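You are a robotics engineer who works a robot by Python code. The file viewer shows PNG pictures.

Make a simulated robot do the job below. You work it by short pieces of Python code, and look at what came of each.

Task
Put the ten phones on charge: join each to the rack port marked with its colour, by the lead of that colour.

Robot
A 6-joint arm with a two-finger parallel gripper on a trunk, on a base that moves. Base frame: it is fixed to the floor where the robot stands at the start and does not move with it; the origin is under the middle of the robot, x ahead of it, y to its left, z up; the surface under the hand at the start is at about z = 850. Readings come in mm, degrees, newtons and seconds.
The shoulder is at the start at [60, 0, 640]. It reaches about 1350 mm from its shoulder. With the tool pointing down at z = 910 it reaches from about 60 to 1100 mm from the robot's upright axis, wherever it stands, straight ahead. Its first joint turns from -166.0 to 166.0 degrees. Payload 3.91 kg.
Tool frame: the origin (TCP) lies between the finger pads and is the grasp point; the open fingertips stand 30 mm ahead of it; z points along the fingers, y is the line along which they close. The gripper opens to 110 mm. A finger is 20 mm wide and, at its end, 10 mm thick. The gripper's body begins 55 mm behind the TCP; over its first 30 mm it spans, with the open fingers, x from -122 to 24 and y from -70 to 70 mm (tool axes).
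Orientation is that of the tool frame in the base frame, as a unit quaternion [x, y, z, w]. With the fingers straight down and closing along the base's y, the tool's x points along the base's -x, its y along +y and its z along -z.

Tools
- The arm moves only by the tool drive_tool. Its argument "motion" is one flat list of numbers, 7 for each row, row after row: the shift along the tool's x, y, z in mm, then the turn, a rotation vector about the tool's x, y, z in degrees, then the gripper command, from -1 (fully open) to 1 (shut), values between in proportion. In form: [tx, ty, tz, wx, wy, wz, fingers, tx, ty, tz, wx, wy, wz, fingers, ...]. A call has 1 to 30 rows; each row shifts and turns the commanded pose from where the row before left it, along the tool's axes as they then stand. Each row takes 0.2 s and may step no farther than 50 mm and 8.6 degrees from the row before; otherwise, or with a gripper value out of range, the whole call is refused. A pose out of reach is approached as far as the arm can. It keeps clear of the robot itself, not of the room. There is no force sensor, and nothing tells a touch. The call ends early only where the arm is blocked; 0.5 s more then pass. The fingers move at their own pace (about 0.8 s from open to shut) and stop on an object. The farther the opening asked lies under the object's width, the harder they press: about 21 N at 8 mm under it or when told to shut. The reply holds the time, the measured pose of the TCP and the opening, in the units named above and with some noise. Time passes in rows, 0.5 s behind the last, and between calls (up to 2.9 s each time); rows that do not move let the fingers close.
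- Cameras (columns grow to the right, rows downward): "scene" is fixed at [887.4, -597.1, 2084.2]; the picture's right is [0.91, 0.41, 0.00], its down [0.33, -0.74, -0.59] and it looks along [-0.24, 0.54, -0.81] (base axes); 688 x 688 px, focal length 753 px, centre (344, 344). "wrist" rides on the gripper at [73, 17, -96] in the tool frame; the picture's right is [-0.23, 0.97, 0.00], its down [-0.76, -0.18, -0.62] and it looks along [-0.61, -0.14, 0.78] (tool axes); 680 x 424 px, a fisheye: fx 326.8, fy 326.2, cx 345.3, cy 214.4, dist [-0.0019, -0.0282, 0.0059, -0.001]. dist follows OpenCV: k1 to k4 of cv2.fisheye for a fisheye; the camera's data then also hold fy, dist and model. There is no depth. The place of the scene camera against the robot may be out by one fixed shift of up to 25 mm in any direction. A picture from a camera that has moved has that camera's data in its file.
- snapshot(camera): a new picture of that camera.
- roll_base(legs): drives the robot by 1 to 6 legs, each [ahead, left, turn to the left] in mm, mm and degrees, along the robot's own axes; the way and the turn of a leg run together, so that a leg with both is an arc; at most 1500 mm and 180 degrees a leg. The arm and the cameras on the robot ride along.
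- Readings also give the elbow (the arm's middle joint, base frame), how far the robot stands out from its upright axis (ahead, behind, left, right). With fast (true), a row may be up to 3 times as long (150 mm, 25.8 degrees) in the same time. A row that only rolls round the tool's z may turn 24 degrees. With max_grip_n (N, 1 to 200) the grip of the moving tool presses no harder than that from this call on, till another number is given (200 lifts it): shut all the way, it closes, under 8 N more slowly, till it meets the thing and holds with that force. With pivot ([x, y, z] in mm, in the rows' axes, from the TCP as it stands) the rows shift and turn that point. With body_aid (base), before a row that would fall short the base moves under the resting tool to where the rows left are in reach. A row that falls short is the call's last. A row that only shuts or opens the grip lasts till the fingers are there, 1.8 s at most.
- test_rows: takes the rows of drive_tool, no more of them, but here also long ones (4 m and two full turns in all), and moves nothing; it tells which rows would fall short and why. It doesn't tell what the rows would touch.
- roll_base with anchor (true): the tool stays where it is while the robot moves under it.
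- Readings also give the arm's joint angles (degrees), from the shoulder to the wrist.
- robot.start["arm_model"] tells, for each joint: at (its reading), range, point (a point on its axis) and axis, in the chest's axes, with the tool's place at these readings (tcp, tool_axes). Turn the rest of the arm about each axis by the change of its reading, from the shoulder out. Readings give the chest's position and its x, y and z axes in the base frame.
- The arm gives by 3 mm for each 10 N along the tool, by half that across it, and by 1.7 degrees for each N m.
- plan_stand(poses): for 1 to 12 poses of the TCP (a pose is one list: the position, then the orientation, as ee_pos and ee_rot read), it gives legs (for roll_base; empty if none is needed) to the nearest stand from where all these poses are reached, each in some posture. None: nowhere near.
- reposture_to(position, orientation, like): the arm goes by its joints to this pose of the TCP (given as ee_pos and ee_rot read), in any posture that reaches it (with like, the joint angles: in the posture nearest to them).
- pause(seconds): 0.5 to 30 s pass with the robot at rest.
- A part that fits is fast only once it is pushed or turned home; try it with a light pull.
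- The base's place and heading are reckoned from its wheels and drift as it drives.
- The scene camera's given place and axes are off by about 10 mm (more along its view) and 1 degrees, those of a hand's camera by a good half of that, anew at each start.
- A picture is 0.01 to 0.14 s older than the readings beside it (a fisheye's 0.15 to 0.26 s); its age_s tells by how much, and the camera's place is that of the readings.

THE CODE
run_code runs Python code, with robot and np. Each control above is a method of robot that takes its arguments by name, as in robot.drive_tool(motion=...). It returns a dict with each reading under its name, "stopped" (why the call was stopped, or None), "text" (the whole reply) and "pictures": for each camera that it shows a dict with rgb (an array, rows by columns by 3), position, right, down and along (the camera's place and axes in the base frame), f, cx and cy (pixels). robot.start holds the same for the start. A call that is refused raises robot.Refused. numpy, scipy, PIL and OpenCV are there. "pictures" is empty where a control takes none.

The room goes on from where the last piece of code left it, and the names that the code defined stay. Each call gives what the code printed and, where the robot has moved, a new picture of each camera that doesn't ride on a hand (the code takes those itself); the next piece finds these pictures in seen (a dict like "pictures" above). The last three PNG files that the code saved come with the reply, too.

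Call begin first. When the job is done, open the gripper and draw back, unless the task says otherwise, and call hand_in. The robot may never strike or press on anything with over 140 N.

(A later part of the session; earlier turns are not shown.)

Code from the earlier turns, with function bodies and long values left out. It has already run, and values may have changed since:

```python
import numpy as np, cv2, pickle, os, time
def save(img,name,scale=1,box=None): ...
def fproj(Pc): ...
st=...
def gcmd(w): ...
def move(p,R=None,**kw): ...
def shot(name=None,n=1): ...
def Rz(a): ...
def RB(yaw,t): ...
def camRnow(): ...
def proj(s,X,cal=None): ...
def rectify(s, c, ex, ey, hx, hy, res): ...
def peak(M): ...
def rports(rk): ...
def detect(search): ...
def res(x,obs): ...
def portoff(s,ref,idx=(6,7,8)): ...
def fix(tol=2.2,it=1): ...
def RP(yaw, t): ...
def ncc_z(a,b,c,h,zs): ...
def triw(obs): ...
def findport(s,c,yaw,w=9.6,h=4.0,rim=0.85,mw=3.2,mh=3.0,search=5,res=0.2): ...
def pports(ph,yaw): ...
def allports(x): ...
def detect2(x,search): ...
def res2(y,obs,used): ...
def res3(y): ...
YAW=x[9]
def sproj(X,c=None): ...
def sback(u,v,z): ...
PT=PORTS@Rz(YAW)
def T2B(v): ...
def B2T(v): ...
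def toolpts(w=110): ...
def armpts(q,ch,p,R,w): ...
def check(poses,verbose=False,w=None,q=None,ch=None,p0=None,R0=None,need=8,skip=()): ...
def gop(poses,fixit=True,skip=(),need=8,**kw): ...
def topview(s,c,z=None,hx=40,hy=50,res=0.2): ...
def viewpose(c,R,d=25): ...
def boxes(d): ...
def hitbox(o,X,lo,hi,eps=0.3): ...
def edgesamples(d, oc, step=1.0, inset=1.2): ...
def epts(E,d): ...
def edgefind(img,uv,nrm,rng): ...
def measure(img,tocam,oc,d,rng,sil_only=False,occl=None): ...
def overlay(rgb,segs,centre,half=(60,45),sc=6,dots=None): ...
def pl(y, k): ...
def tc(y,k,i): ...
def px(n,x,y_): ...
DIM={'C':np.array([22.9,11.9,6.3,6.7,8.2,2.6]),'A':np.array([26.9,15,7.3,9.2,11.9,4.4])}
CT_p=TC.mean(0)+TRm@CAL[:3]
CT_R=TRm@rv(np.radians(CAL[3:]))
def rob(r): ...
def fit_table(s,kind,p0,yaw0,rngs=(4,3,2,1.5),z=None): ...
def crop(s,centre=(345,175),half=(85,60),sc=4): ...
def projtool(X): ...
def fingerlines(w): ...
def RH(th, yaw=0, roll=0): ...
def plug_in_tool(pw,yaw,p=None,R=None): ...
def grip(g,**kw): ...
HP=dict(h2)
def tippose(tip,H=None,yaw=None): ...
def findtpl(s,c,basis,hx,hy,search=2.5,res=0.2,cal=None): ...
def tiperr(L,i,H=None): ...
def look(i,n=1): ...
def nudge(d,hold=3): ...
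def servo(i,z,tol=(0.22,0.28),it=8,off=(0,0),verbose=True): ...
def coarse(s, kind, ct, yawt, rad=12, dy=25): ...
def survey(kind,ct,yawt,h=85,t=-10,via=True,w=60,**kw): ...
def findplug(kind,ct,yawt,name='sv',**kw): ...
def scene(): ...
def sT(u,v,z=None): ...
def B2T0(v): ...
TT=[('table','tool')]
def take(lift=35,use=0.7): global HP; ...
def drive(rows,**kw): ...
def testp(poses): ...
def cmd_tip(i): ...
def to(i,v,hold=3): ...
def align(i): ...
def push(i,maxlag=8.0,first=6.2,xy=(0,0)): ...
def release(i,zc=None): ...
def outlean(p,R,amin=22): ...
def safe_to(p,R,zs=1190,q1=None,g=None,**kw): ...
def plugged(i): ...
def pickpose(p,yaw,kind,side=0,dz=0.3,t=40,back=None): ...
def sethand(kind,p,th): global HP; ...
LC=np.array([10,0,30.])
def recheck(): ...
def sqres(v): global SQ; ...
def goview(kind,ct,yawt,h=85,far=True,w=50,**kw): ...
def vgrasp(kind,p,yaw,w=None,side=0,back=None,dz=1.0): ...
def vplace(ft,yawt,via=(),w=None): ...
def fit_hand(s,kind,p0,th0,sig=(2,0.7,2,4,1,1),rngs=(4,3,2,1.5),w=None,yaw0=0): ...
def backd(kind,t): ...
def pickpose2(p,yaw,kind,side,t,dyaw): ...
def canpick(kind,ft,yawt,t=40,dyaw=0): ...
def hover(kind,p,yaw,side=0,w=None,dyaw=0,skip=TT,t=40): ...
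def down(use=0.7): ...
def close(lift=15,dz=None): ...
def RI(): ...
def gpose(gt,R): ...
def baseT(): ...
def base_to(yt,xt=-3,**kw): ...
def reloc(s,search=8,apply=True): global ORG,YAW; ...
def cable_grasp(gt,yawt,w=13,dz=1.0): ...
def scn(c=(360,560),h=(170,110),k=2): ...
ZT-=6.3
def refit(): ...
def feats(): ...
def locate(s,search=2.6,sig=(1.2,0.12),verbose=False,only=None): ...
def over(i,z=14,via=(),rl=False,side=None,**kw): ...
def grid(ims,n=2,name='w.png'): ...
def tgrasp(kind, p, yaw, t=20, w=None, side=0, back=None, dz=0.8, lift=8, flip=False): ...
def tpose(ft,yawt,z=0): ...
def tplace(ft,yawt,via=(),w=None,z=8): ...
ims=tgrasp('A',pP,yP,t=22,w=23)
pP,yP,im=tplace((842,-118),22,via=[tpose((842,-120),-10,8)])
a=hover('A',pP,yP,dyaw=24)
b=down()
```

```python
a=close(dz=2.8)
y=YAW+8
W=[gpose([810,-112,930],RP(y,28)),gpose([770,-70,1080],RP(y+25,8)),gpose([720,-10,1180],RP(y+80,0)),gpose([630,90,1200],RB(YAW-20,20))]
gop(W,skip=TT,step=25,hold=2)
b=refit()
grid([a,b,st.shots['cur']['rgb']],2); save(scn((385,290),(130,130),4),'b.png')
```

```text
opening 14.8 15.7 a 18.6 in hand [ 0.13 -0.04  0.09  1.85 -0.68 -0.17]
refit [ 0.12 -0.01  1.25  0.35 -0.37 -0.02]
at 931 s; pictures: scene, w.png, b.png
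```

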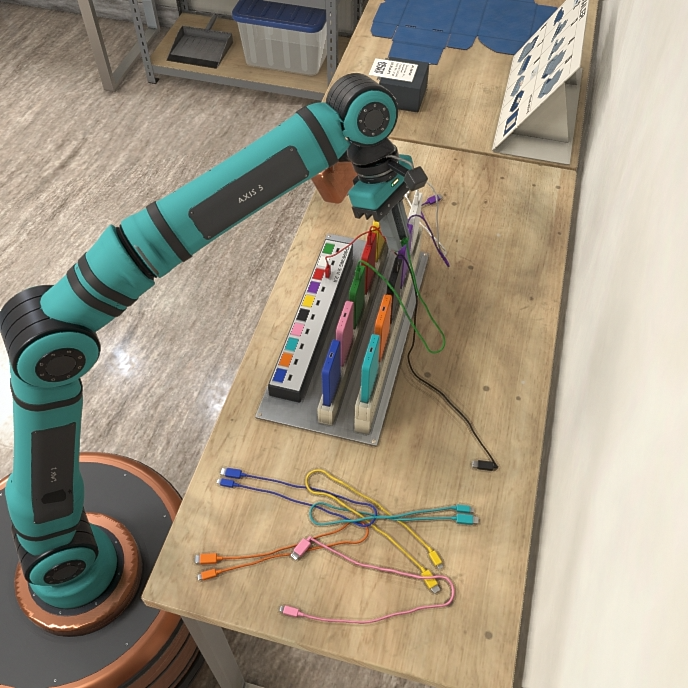

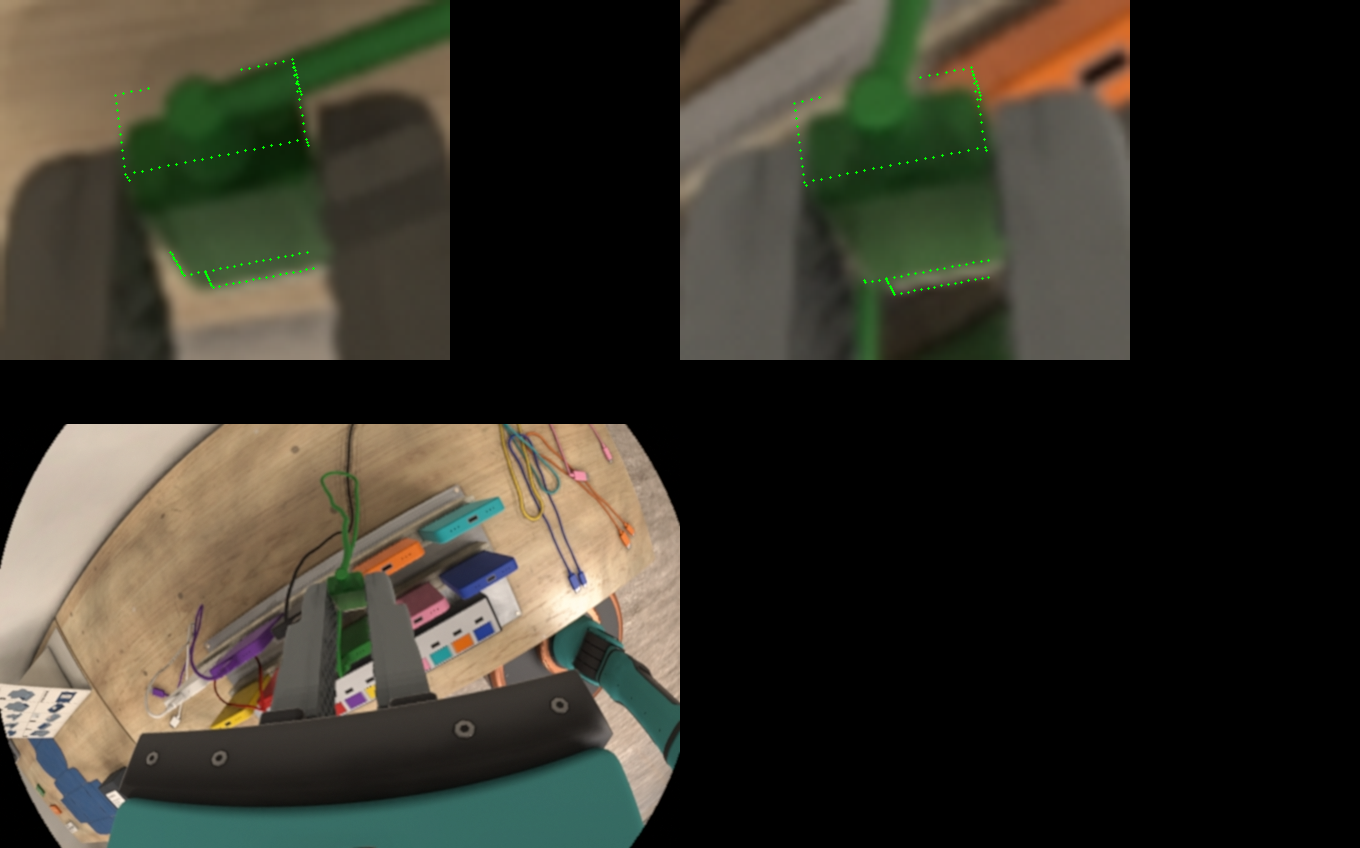

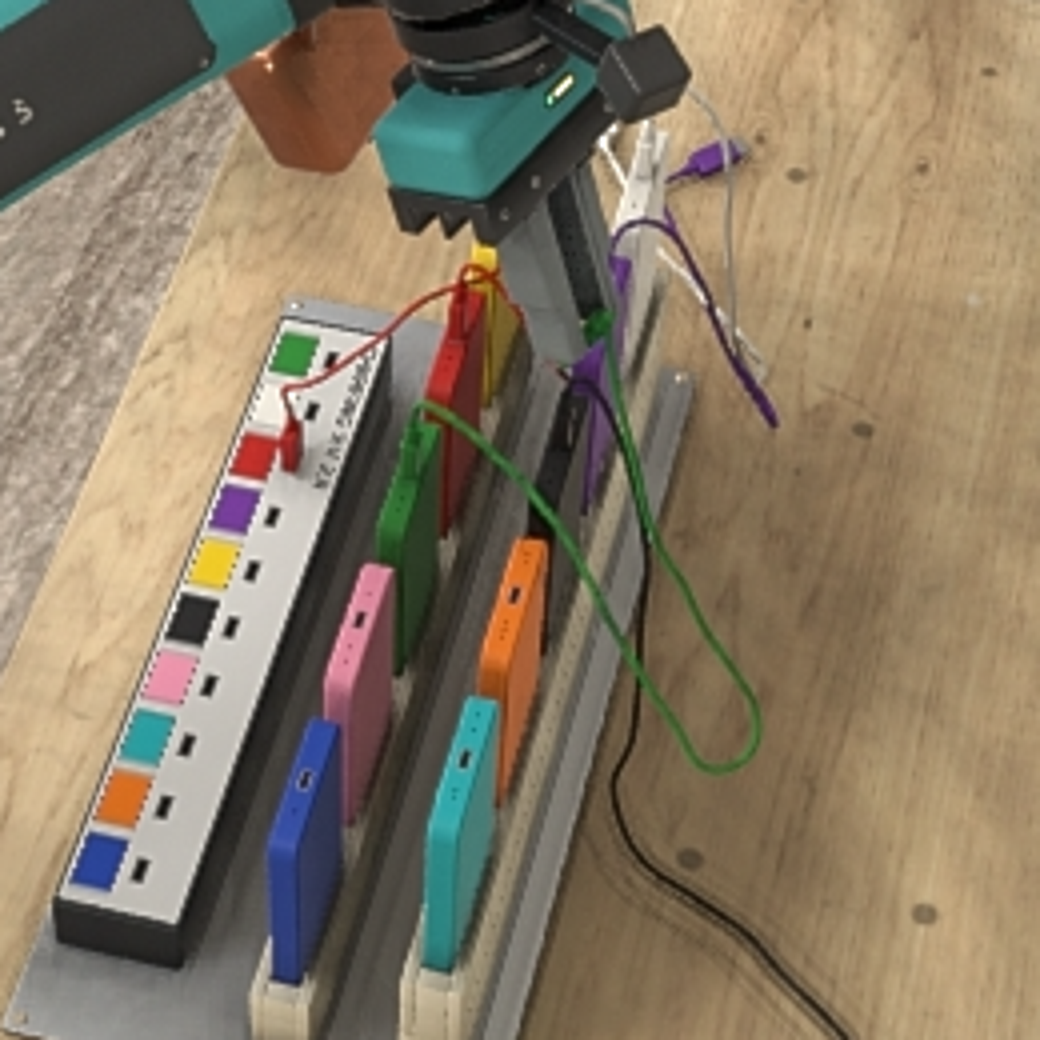

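```python
def multifit(s=None,dns=(-1.5,0,1.5,3),dths=(-4,0,4),apply=False):
    s=shot('cur',3) if s is None else s; kind=HP['kind']; res=[]
    img=s['rgb'].astype(np.float32)
    for dn in dns:
        for dt in dths:
            th=HP['th']-0.5+dt; R0=RH(th); Rr=HP['R']
            # rotate about the plug's middle
            mid=HP['p']-Rr[:,0]*DIM[kind][0]*0.65+dn*Rr[:,2]; p0=mid+R0[:,0]*DIM[kind][0]*0.65
            h=fit_hand(s,kind,p0,th,sig=(1.0,0.7,1.5,4,1,1),rngs=(3,2,1.5))
            p,R=h['p'],h['R']; d=DIM[kind]; wf=max(s['r']['opening'],d[1])
            occl=lambda X:hitbox(CT_p,X@R.T+p,np.array([-10.3,wf/2-0.6,-50]),np.array([10.3,wf/2+10,30.3]),-0.3)|hitbox(CT_p,X@R.T+p,np.array([-10.3,-wf/2-10,-50]),np.array([10.3,-wf/2+0.6,30.3]),-0.3)
            f_=lambda X:(X@R.T+p-CT_p)@CT_R
            E,q,nrm,ww=measure(img,f_,R.T@(CT_p-p),d,1.5,occl=occl); e=((fproj(f_(epts(E,d)))-q)*nrm).sum(1)
            h['sc']=float((ww*np.exp(-0.5*(e/0.5)**2)).sum()); res.append(h)
    res.sort(key=lambda h:-h['sc'])
    for h in res[:5]: print('%.1f'%h['sc'],'p',h['p'],'th %.1f'%h['th'],'a %.1f n %.1f'%((h['p']-LC)@h['R'][:,0],(h['p']-LC)@h['R'][:,2]),h['y'][4:])
    if apply: sethand(kind,res[0]['p'],res[0]['th']+0.5)
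    return res
res=multifit(); print(st.r['opening'])
grid([res[0]['im'],res[3]['im'],crop(st.shots['cur'],(345,165),(45,36),5)],3)
```

```text
25.2 p [-7.76 -0.02 37.74] th 48.2 a 18.4 n 6.1 [-0.42 -0.16]
24.8 p [-7.86 -0.09 38.22] th 48.6 a 18.8 n 5.7 [-0.16  0.1 ]
23.7 p [-7.82 -0.15 38.14] th 52.0 a 19.1 n 4.5 [-0.25  0.02]
21.8 p [-8.7   0.2  36.97] th 49.9 a 18.8 n 6.7 [-0.17  0.08]
20.3 p [-8.76  0.02 36.9 ] th 52.1 a 19.0 n 6.1 [-0.22  0.06]
14.7
at 931 s; pictures: w.png
```

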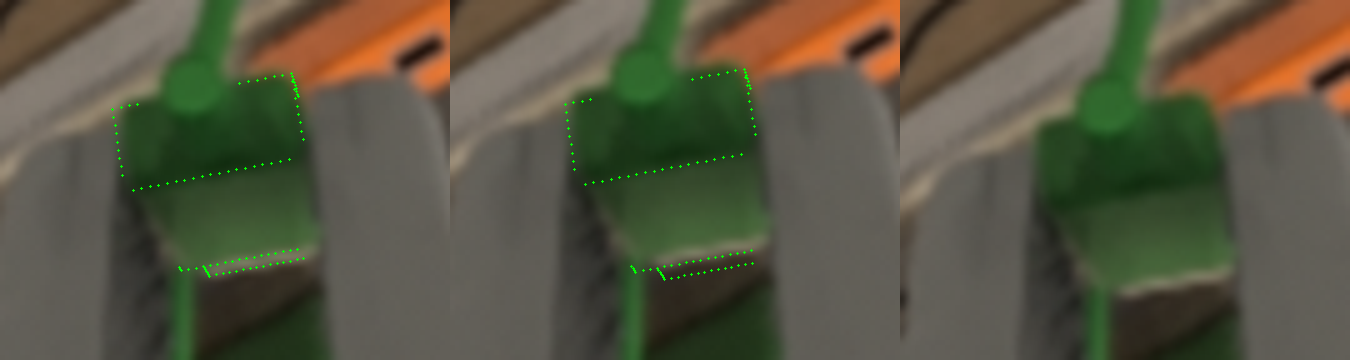

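```python
sethand('A',res[0]['p'],49.5)
W=[gpose([590,170,1180],RB(YAW-8,35)),gpose([585,270,1160],RB(YAW,42)),gpose([545,320,1140],RI()),gpose([490,333,1090],RI())]
gop(W,step=20,hold=3)
s=shot('cur',3); 
grid([s['rgb'],crop(s,(345,165),(45,36),5)],2); save(scn((385,290),(130,130),4),'b.png')
```

```text
at 936 s; pictures: scene, w.png, b.png
```

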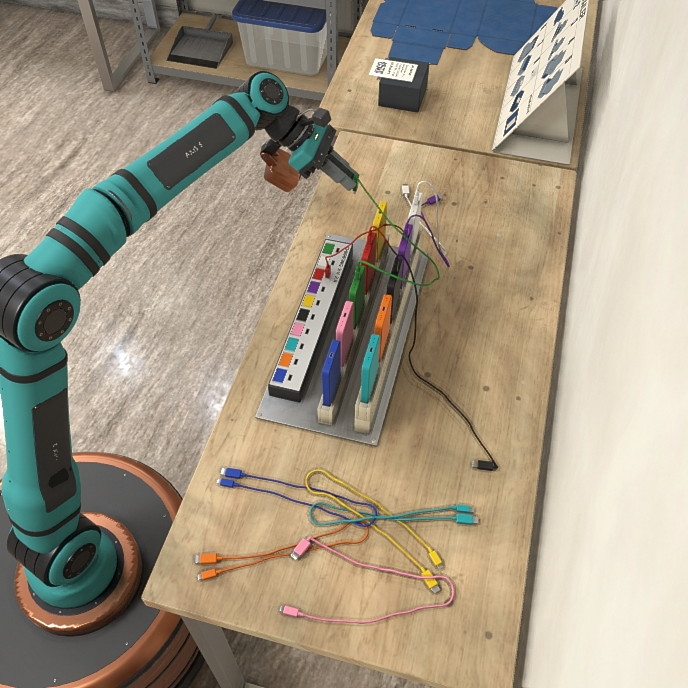

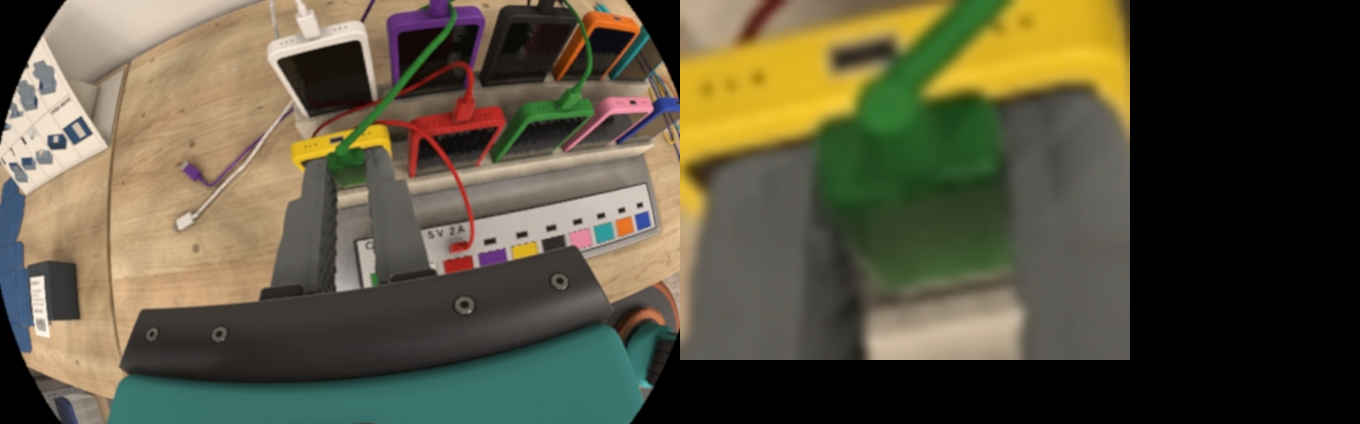

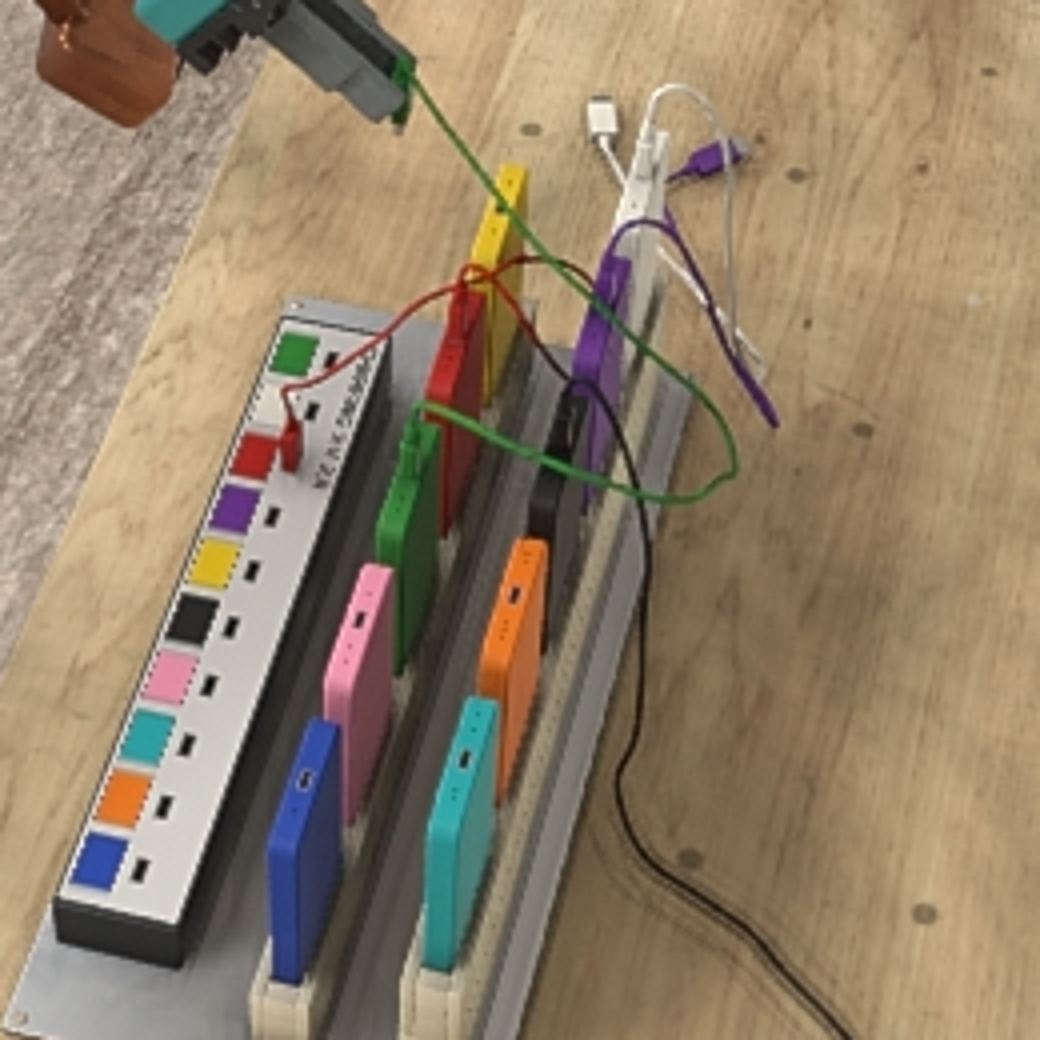

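```python
gop([gpose([462,333,1010],RI()),tippose(T2B(PT[9]+[0,0,22]))],step=15,hold=3)
s=shot('cur',3); res=multifit(s,dns=(-1,0,1),dths=(-3,0,3))
h=fit_hand(s,'A',res[0]['p'],res[0]['th'],sig=(5,0.7,3,4,1,1),rngs=(2,1.5,1.5)); print(h['y'],h['p'],h['th'])
grid([s['rgb'],res[0]['im'],h['im'],crop(s,(345,165),(45,36),5)],2); save(scn((385,290),(130,130),4),'b.png')
```

```text
26.3 p [-8.15  0.57 37.49] th 50.3 a 18.8 n 5.8 [0.53 0.06]
25.9 p [-8.11  0.51 37.43] th 50.2 a 18.7 n 5.9 [0.34 0.05]
25.8 p [-8.06  0.51 37.34] th 50.2 a 18.6 n 5.9 [0.39 0.02]
24.4 p [-7.39  0.17 38.13] th 47.9 a 18.4 n 5.6 [ 0.01 -0.29]
23.7 p [-7.42  0.08 38.13] th 48.0 a 18.4 n 5.6 [-0.12 -0.26]
[ 0.86  0.03 -0.24  0.21  0.37  0.02] [-8.67  0.59 38.22] 50.55200594073054
at 940 s; pictures: scene, w.png, b.png
```

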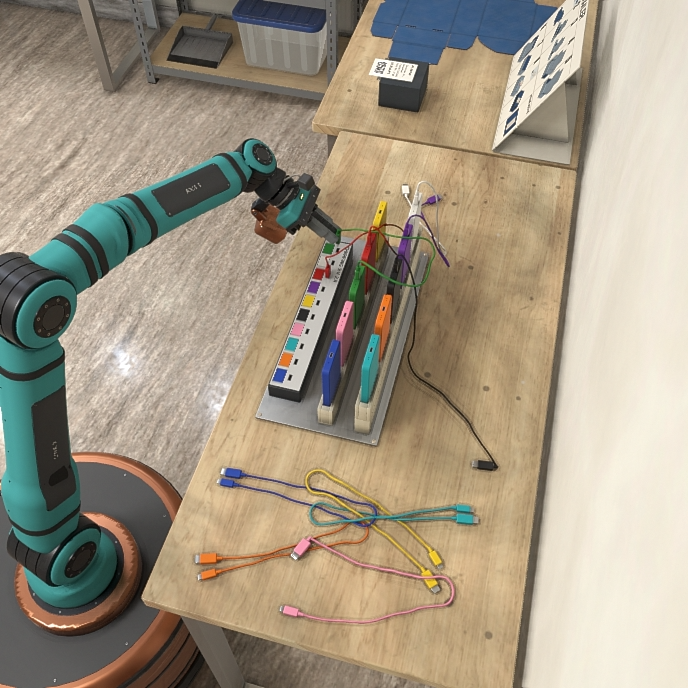

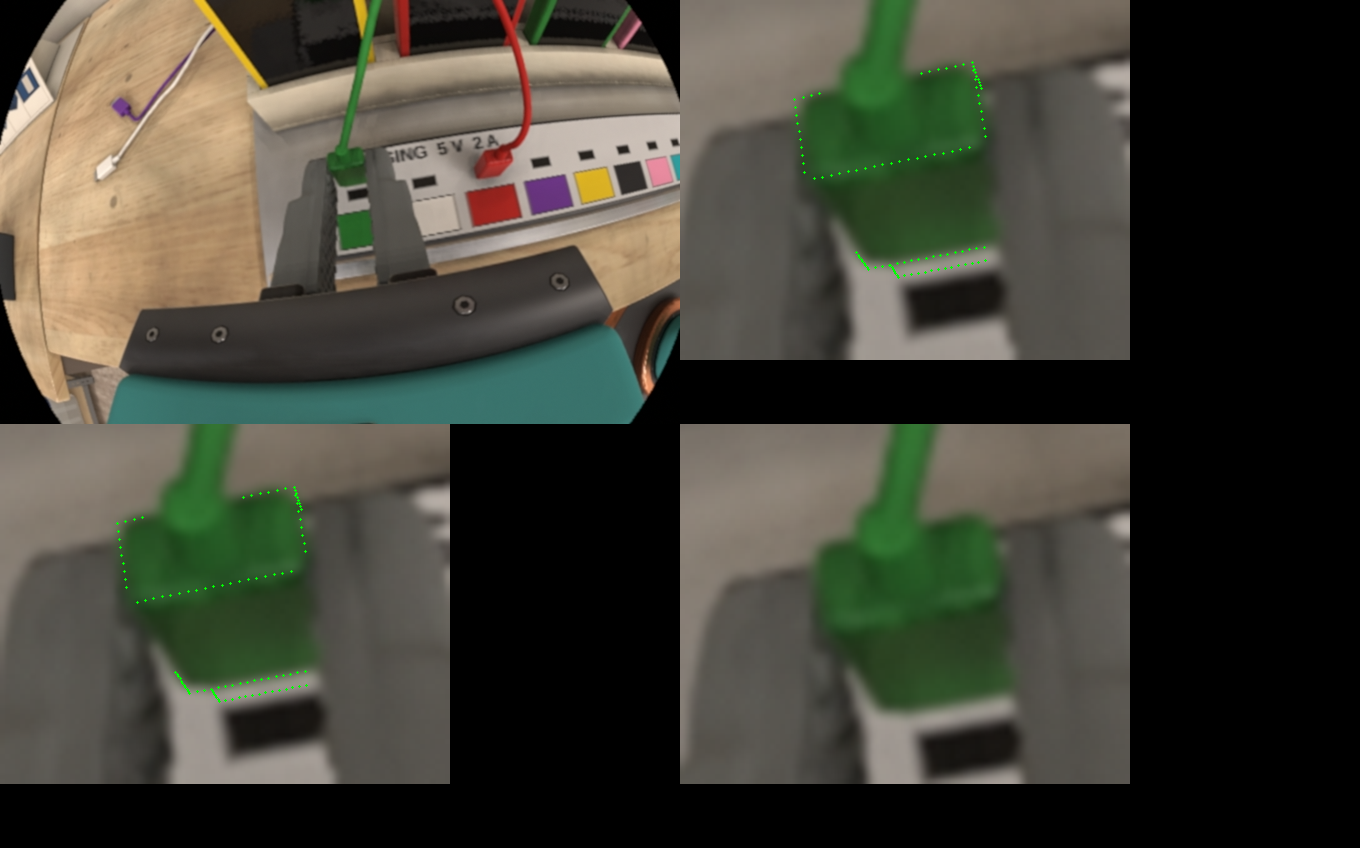

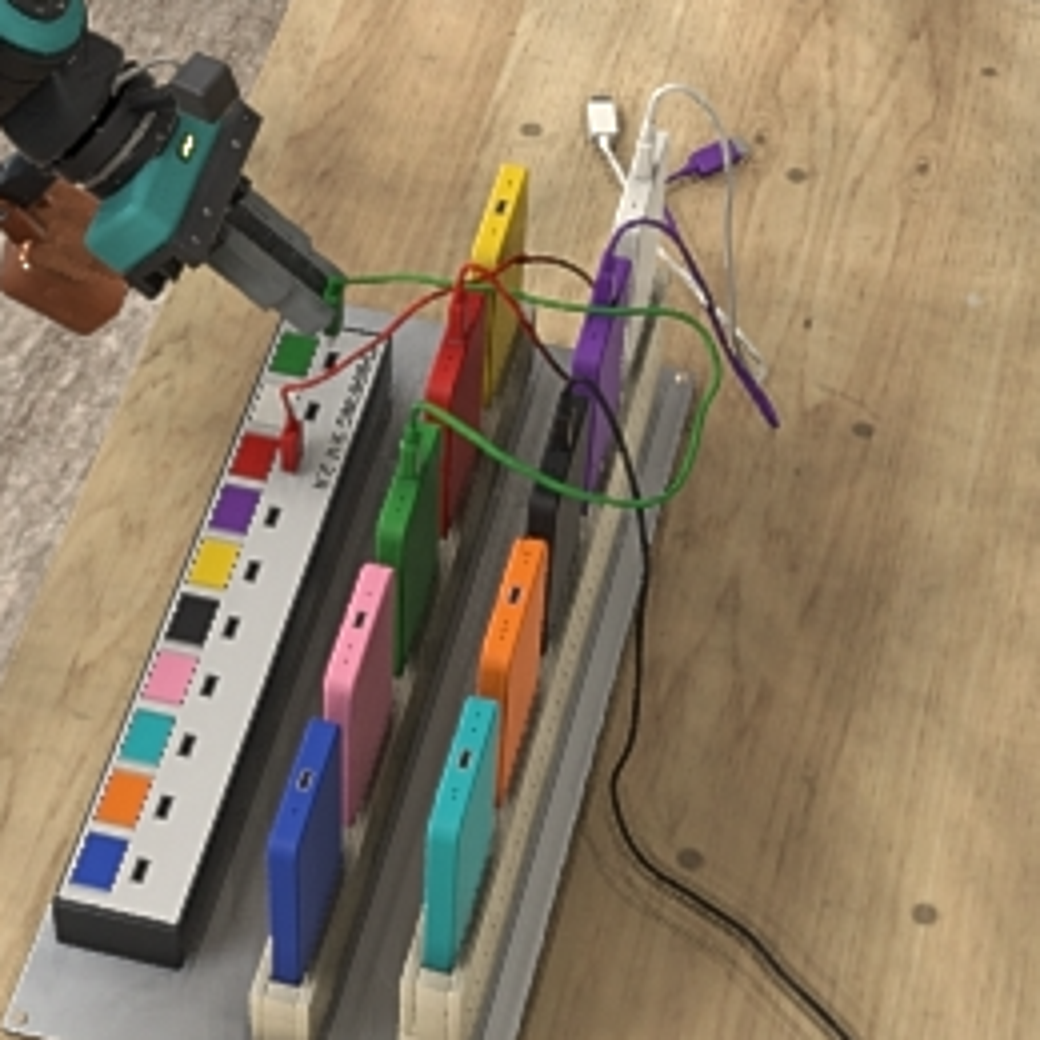

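```python
sethand('A',res[0]['p'],res[0]['th']+0.3)
ims=over(9); ok=push(9); ims.append(crop(st.s,(345,170),(60,45),5))
if ok: ims+=release(9); plugged(9)
grid(ims,2)
```

```text
aligned [-0.26  0.47  2.98] sd [0.11 0.08 0.29] marks 9 0 scatter [0.24 0.37 0.36] rot [-0.05  0.06 -0.06]
['slot3', 'slot4', 'slot5', 'slot6', 'slot8', 'sq4', 'sq5', 'sq6', 'sq7']
NOT IN 0.8:(-0.6 0.2 1.8) -0.7:(-0.6 0.1 0.9) -2.2:(-0.6 0.1 0.5) -3.7:(-0.7 0.1 0.2) -5.2:(-0.7 0.1 -0.6) -7.2:(-0.7 0.1 -3.4) -9.2:(-0.8 0.1 -5.0) -11.2:(-0.8 0.2 -5.0) -13.2:(-0.9 0.2 -5.0) -15.2:(-0.9 0.2 -5.4)
at 954 s; pictures: scene, w.png
```

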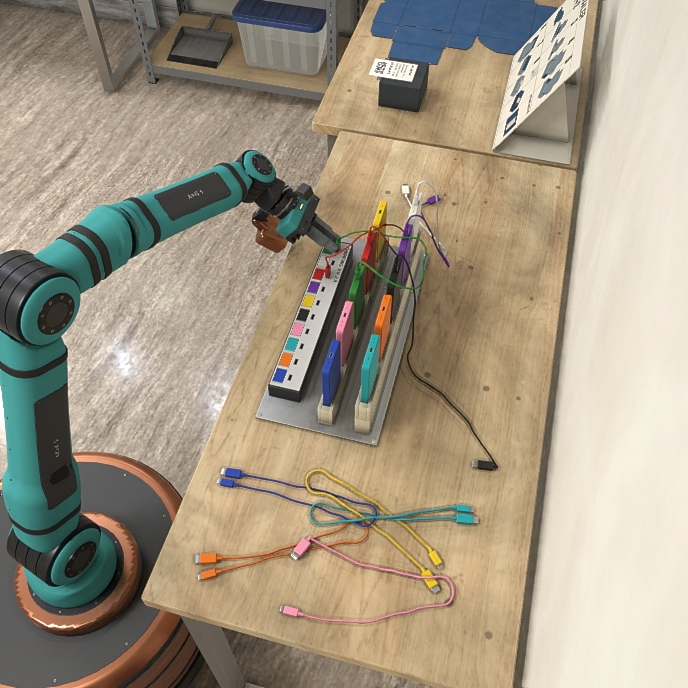

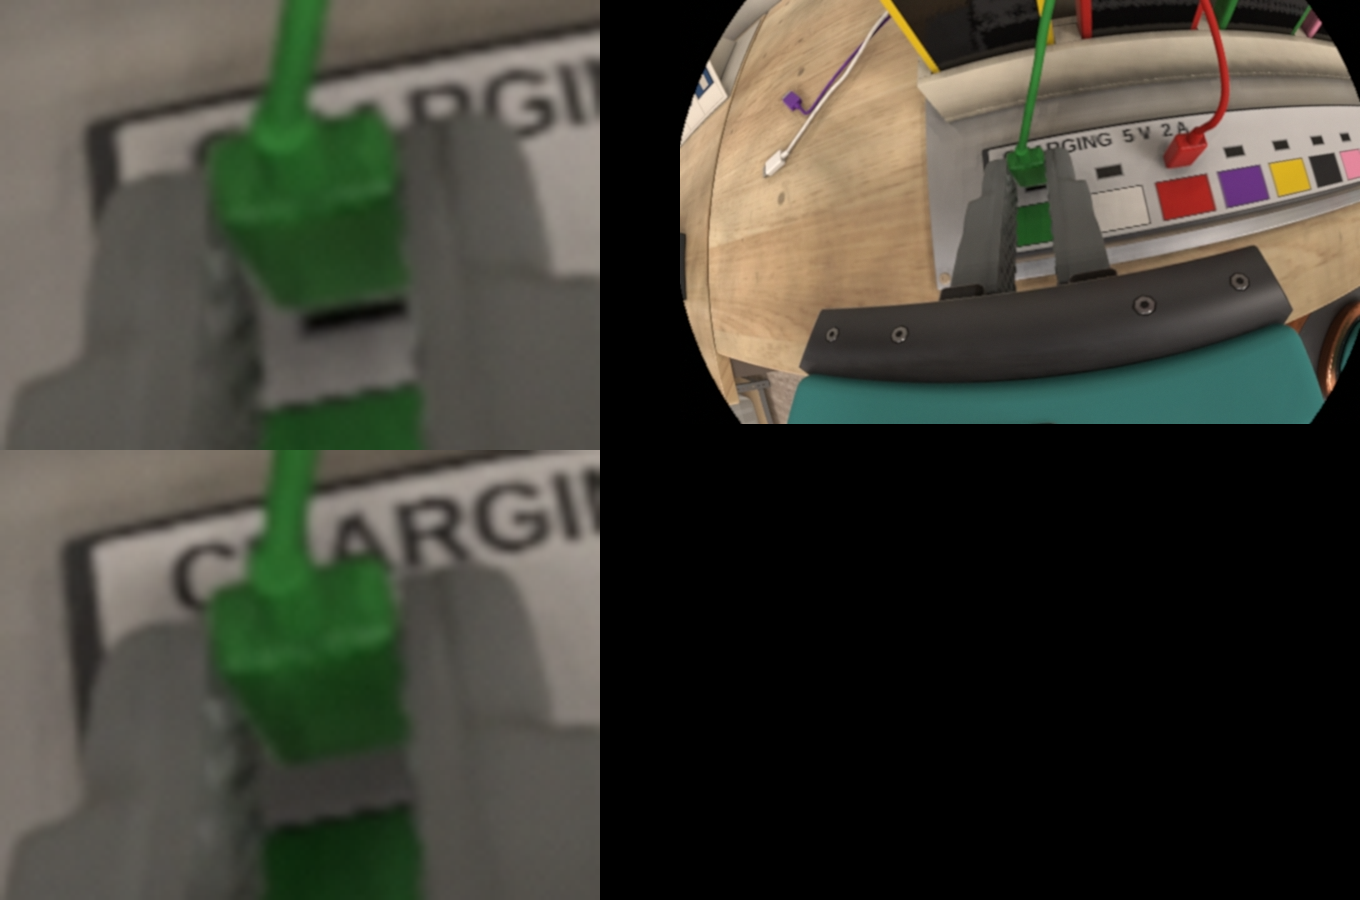

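```python
ims=release(9); plugged(9)
# low frontal view of red and green plugs
R=RB(YAW,70); p=T2B([390,295,985])
gop([(p,R)],g=gcmd(80),hold=3)
s=shot('cur',4)
for i in (7,9):
    c=T2B(PT[i]+[-3.65,0,14])
    im=rectify(s,c,np.array([0,0,1.]),Rz(YAW)[:,1],26,22,0.12)[0]; ims.append(im)
ims.append(s['rgb'])
grid(ims,2)
```

```text
at 960 s; pictures: scene, w.png
```

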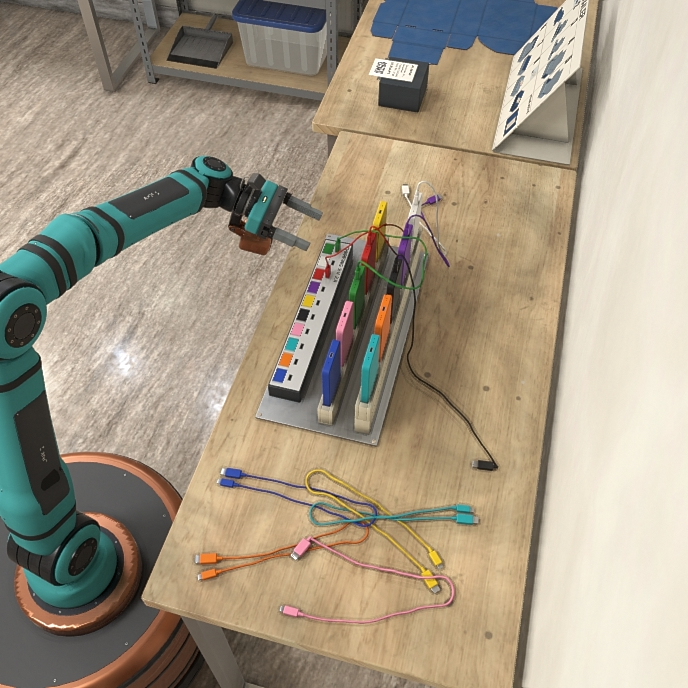

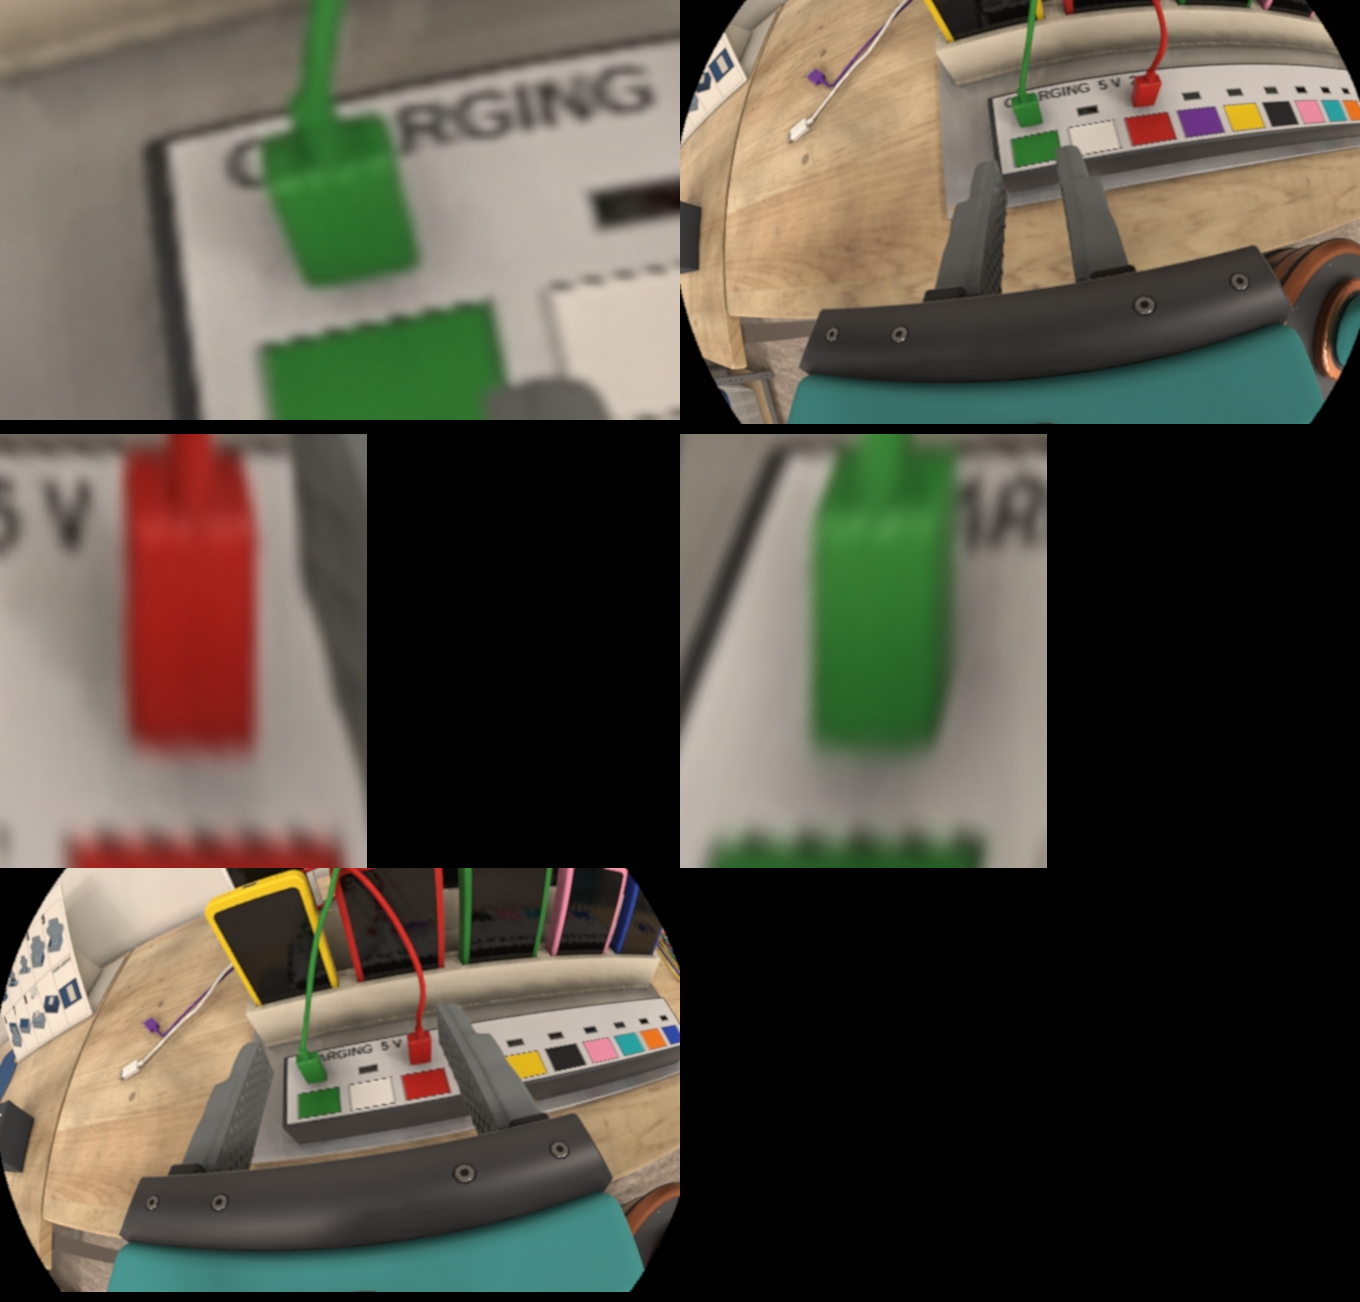

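```python
gop([(T2B([400,280,1090]),RB(YAW,55)),(T2B([450,200,1230]),RB(YAW,35))],g=gcmd(50))
R=RP(YAW+5,18); p=T2B([820,-80,ZT+80])
safe_to(p,R,zs=1230,g=gcmd(50))
s=shot('sv',3)
pP,yP,im=findplug('A',(843,-78),185,rad=14,dy=20)
grid([im,s['rgb'],topview(s,(820,-60),hx=70,hy=90,res=0.3),crop(s,proj(s,T2B([845,-78,ZT+4]))[0],(40,30),8)],2)
```

```text
plug A front T [832.23 -77.48 854.45] yawT 186.7 coarse [832.61 -76.9  856.27] 185 73
at 972 s; pictures: scene, w.png
```

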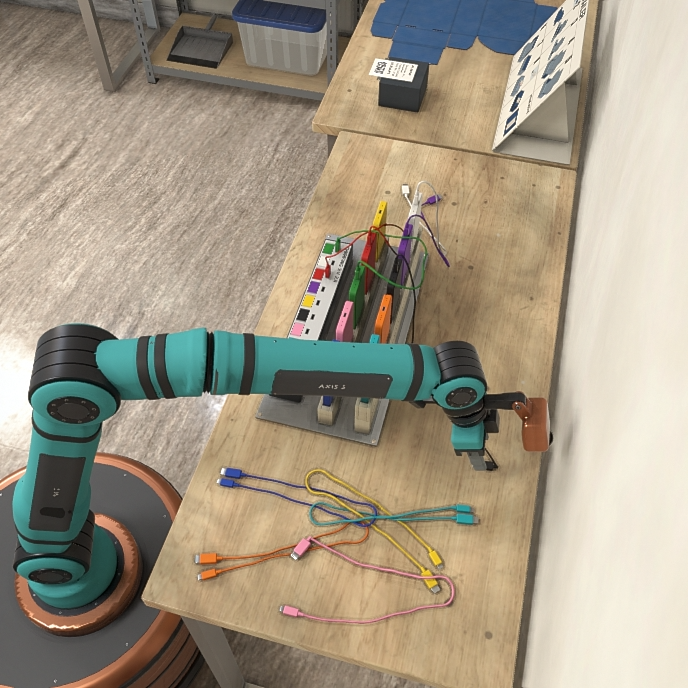

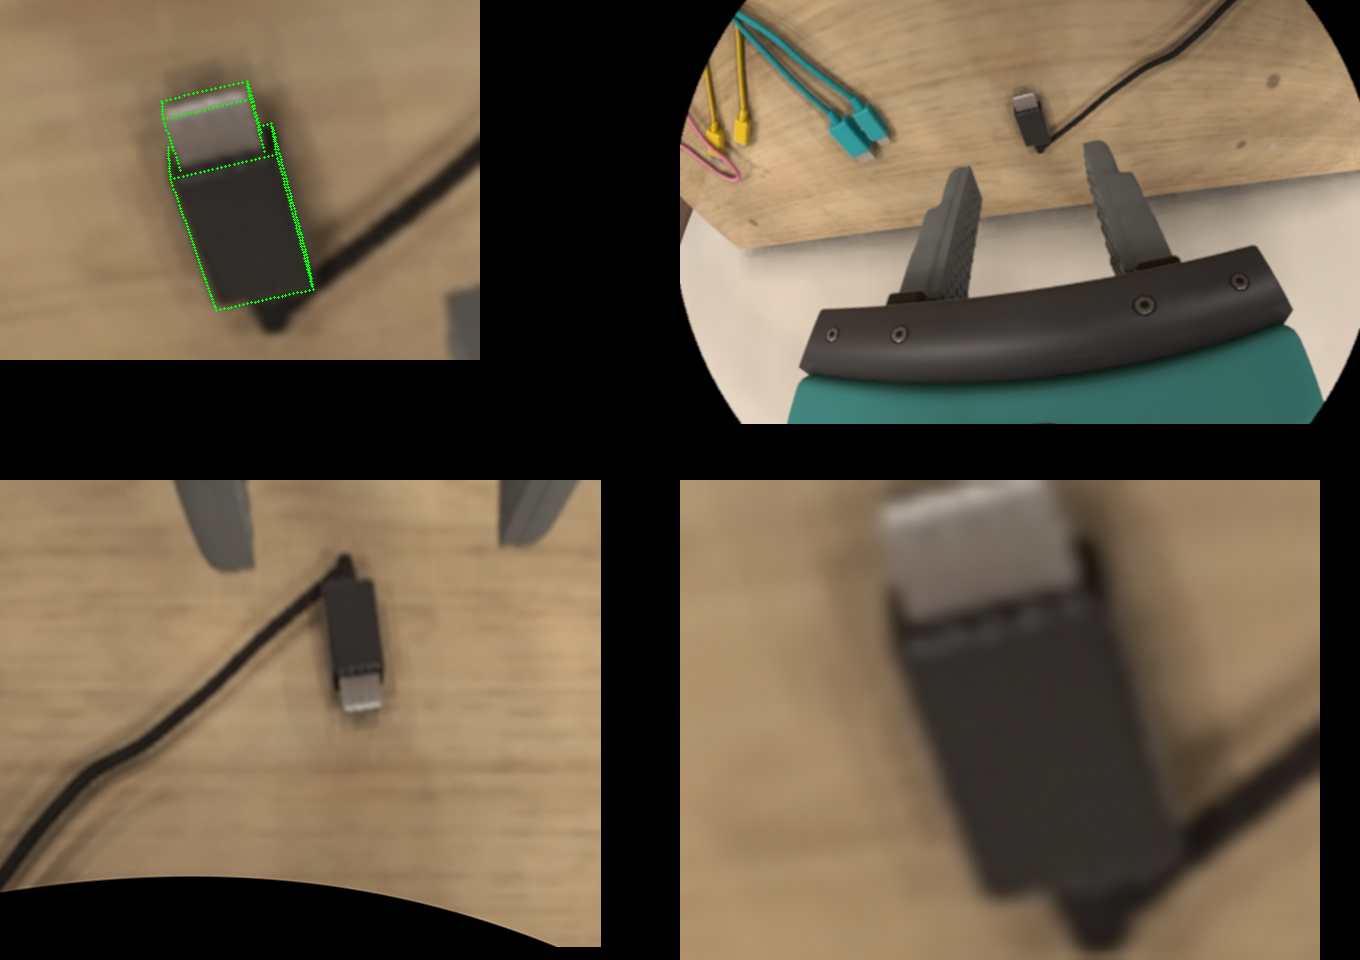

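```python
ims=tgrasp('A',pP,yP,t=17,w=22,back=4,flip=True)
pP,yP,im=tplace((800,-125),285,via=[tpose((825,-100),215,8),tpose((810,-120),255,8)])
grid(ims+[im,st.shots['sv']['rgb']],2)
```

```text
opening 14.9
plug A front T [ 801.74 -129.49  854.45] yawT 287.8 coarse [ 802.19 -128.35  856.27] 289 72
at 985 s; pictures: scene, w.png
```

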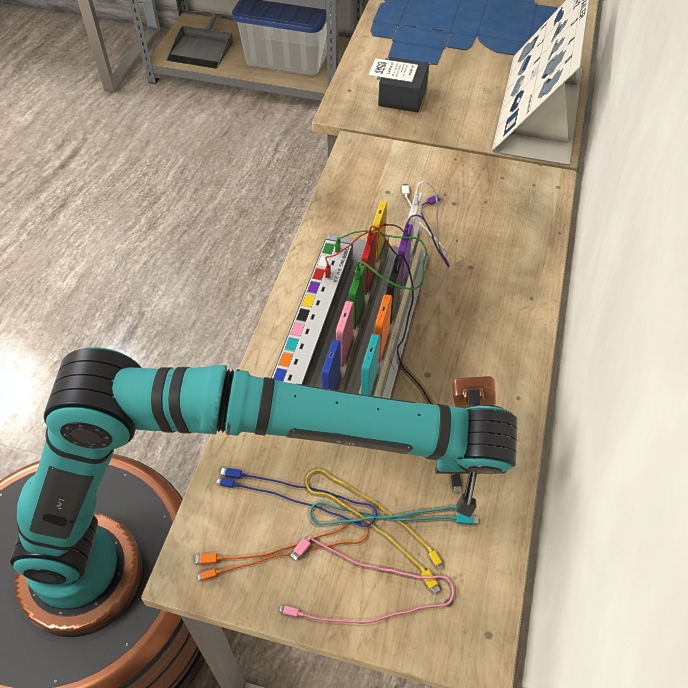

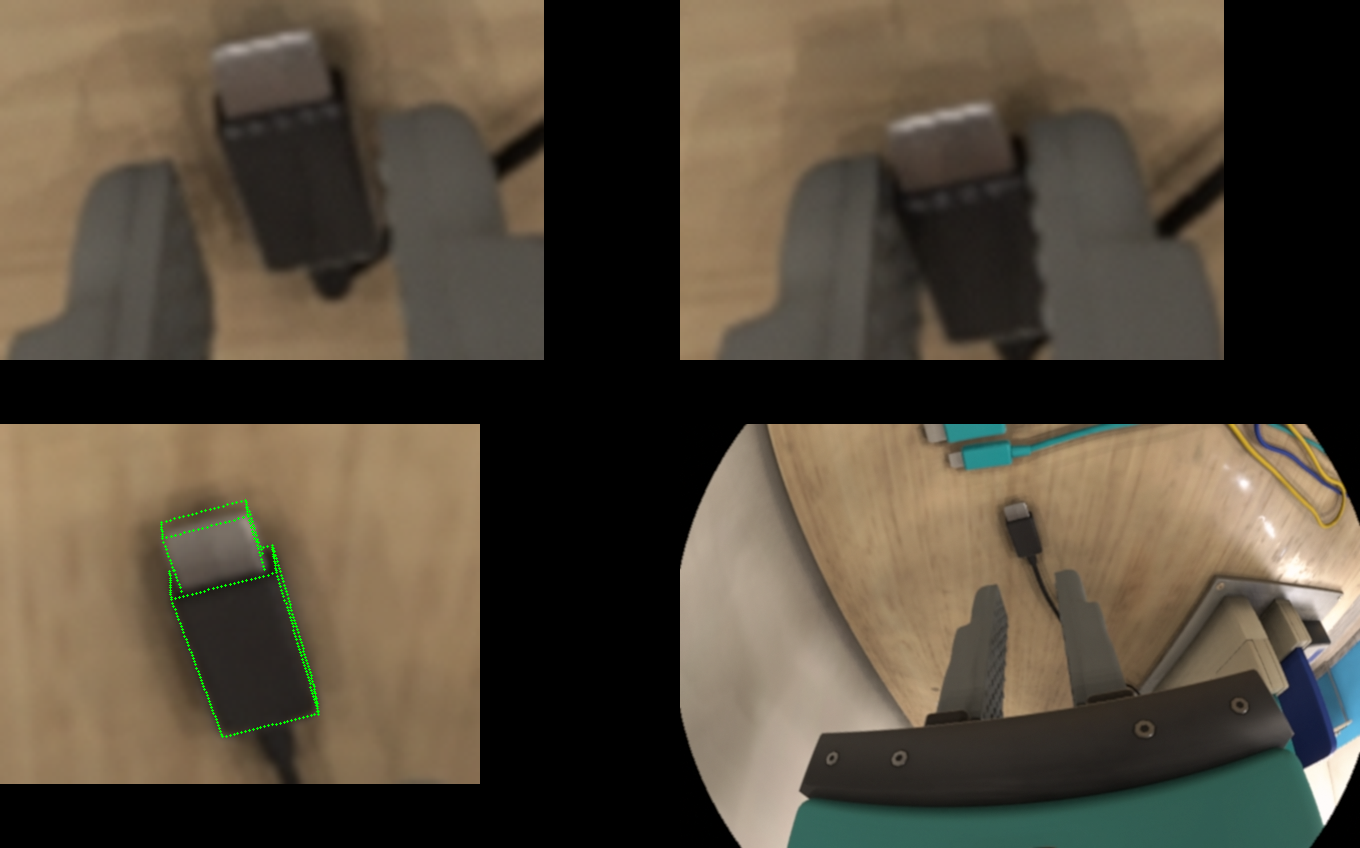

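```python
g0=T2B([790,-118,ZT+70])
gop([(g0,RP(YAW+100,5)),(g0,RP(YAW+40,8)),(g0,RP(YAW-20,8)),(g0,RP(YAW-72,8))],skip=TT,astep=8,hold=3,g=gcmd(30))
pP,yP,im=findplug('A',(798,-117),288,rad=10,dy=12)
ims=tgrasp('A',pP,yP,t=8,w=23)
pP,yP,im=tplace((806,-112),42,via=[tpose((800,-132),-40,8),tpose((803,-125),0,8)])
grid(ims+[im,st.shots['sv']['rgb']],2)
```

```text
plug A front T [ 802.22 -131.84  854.45] yawT 287.8 coarse [ 801.83 -132.38  856.27] 284 68
opening 14.9
plug A front T [ 807.67 -121.42  854.45] yawT 90.6 coarse [ 809.49 -123.07  856.27] 82 43
at 1007 s; pictures: scene, w.png
```

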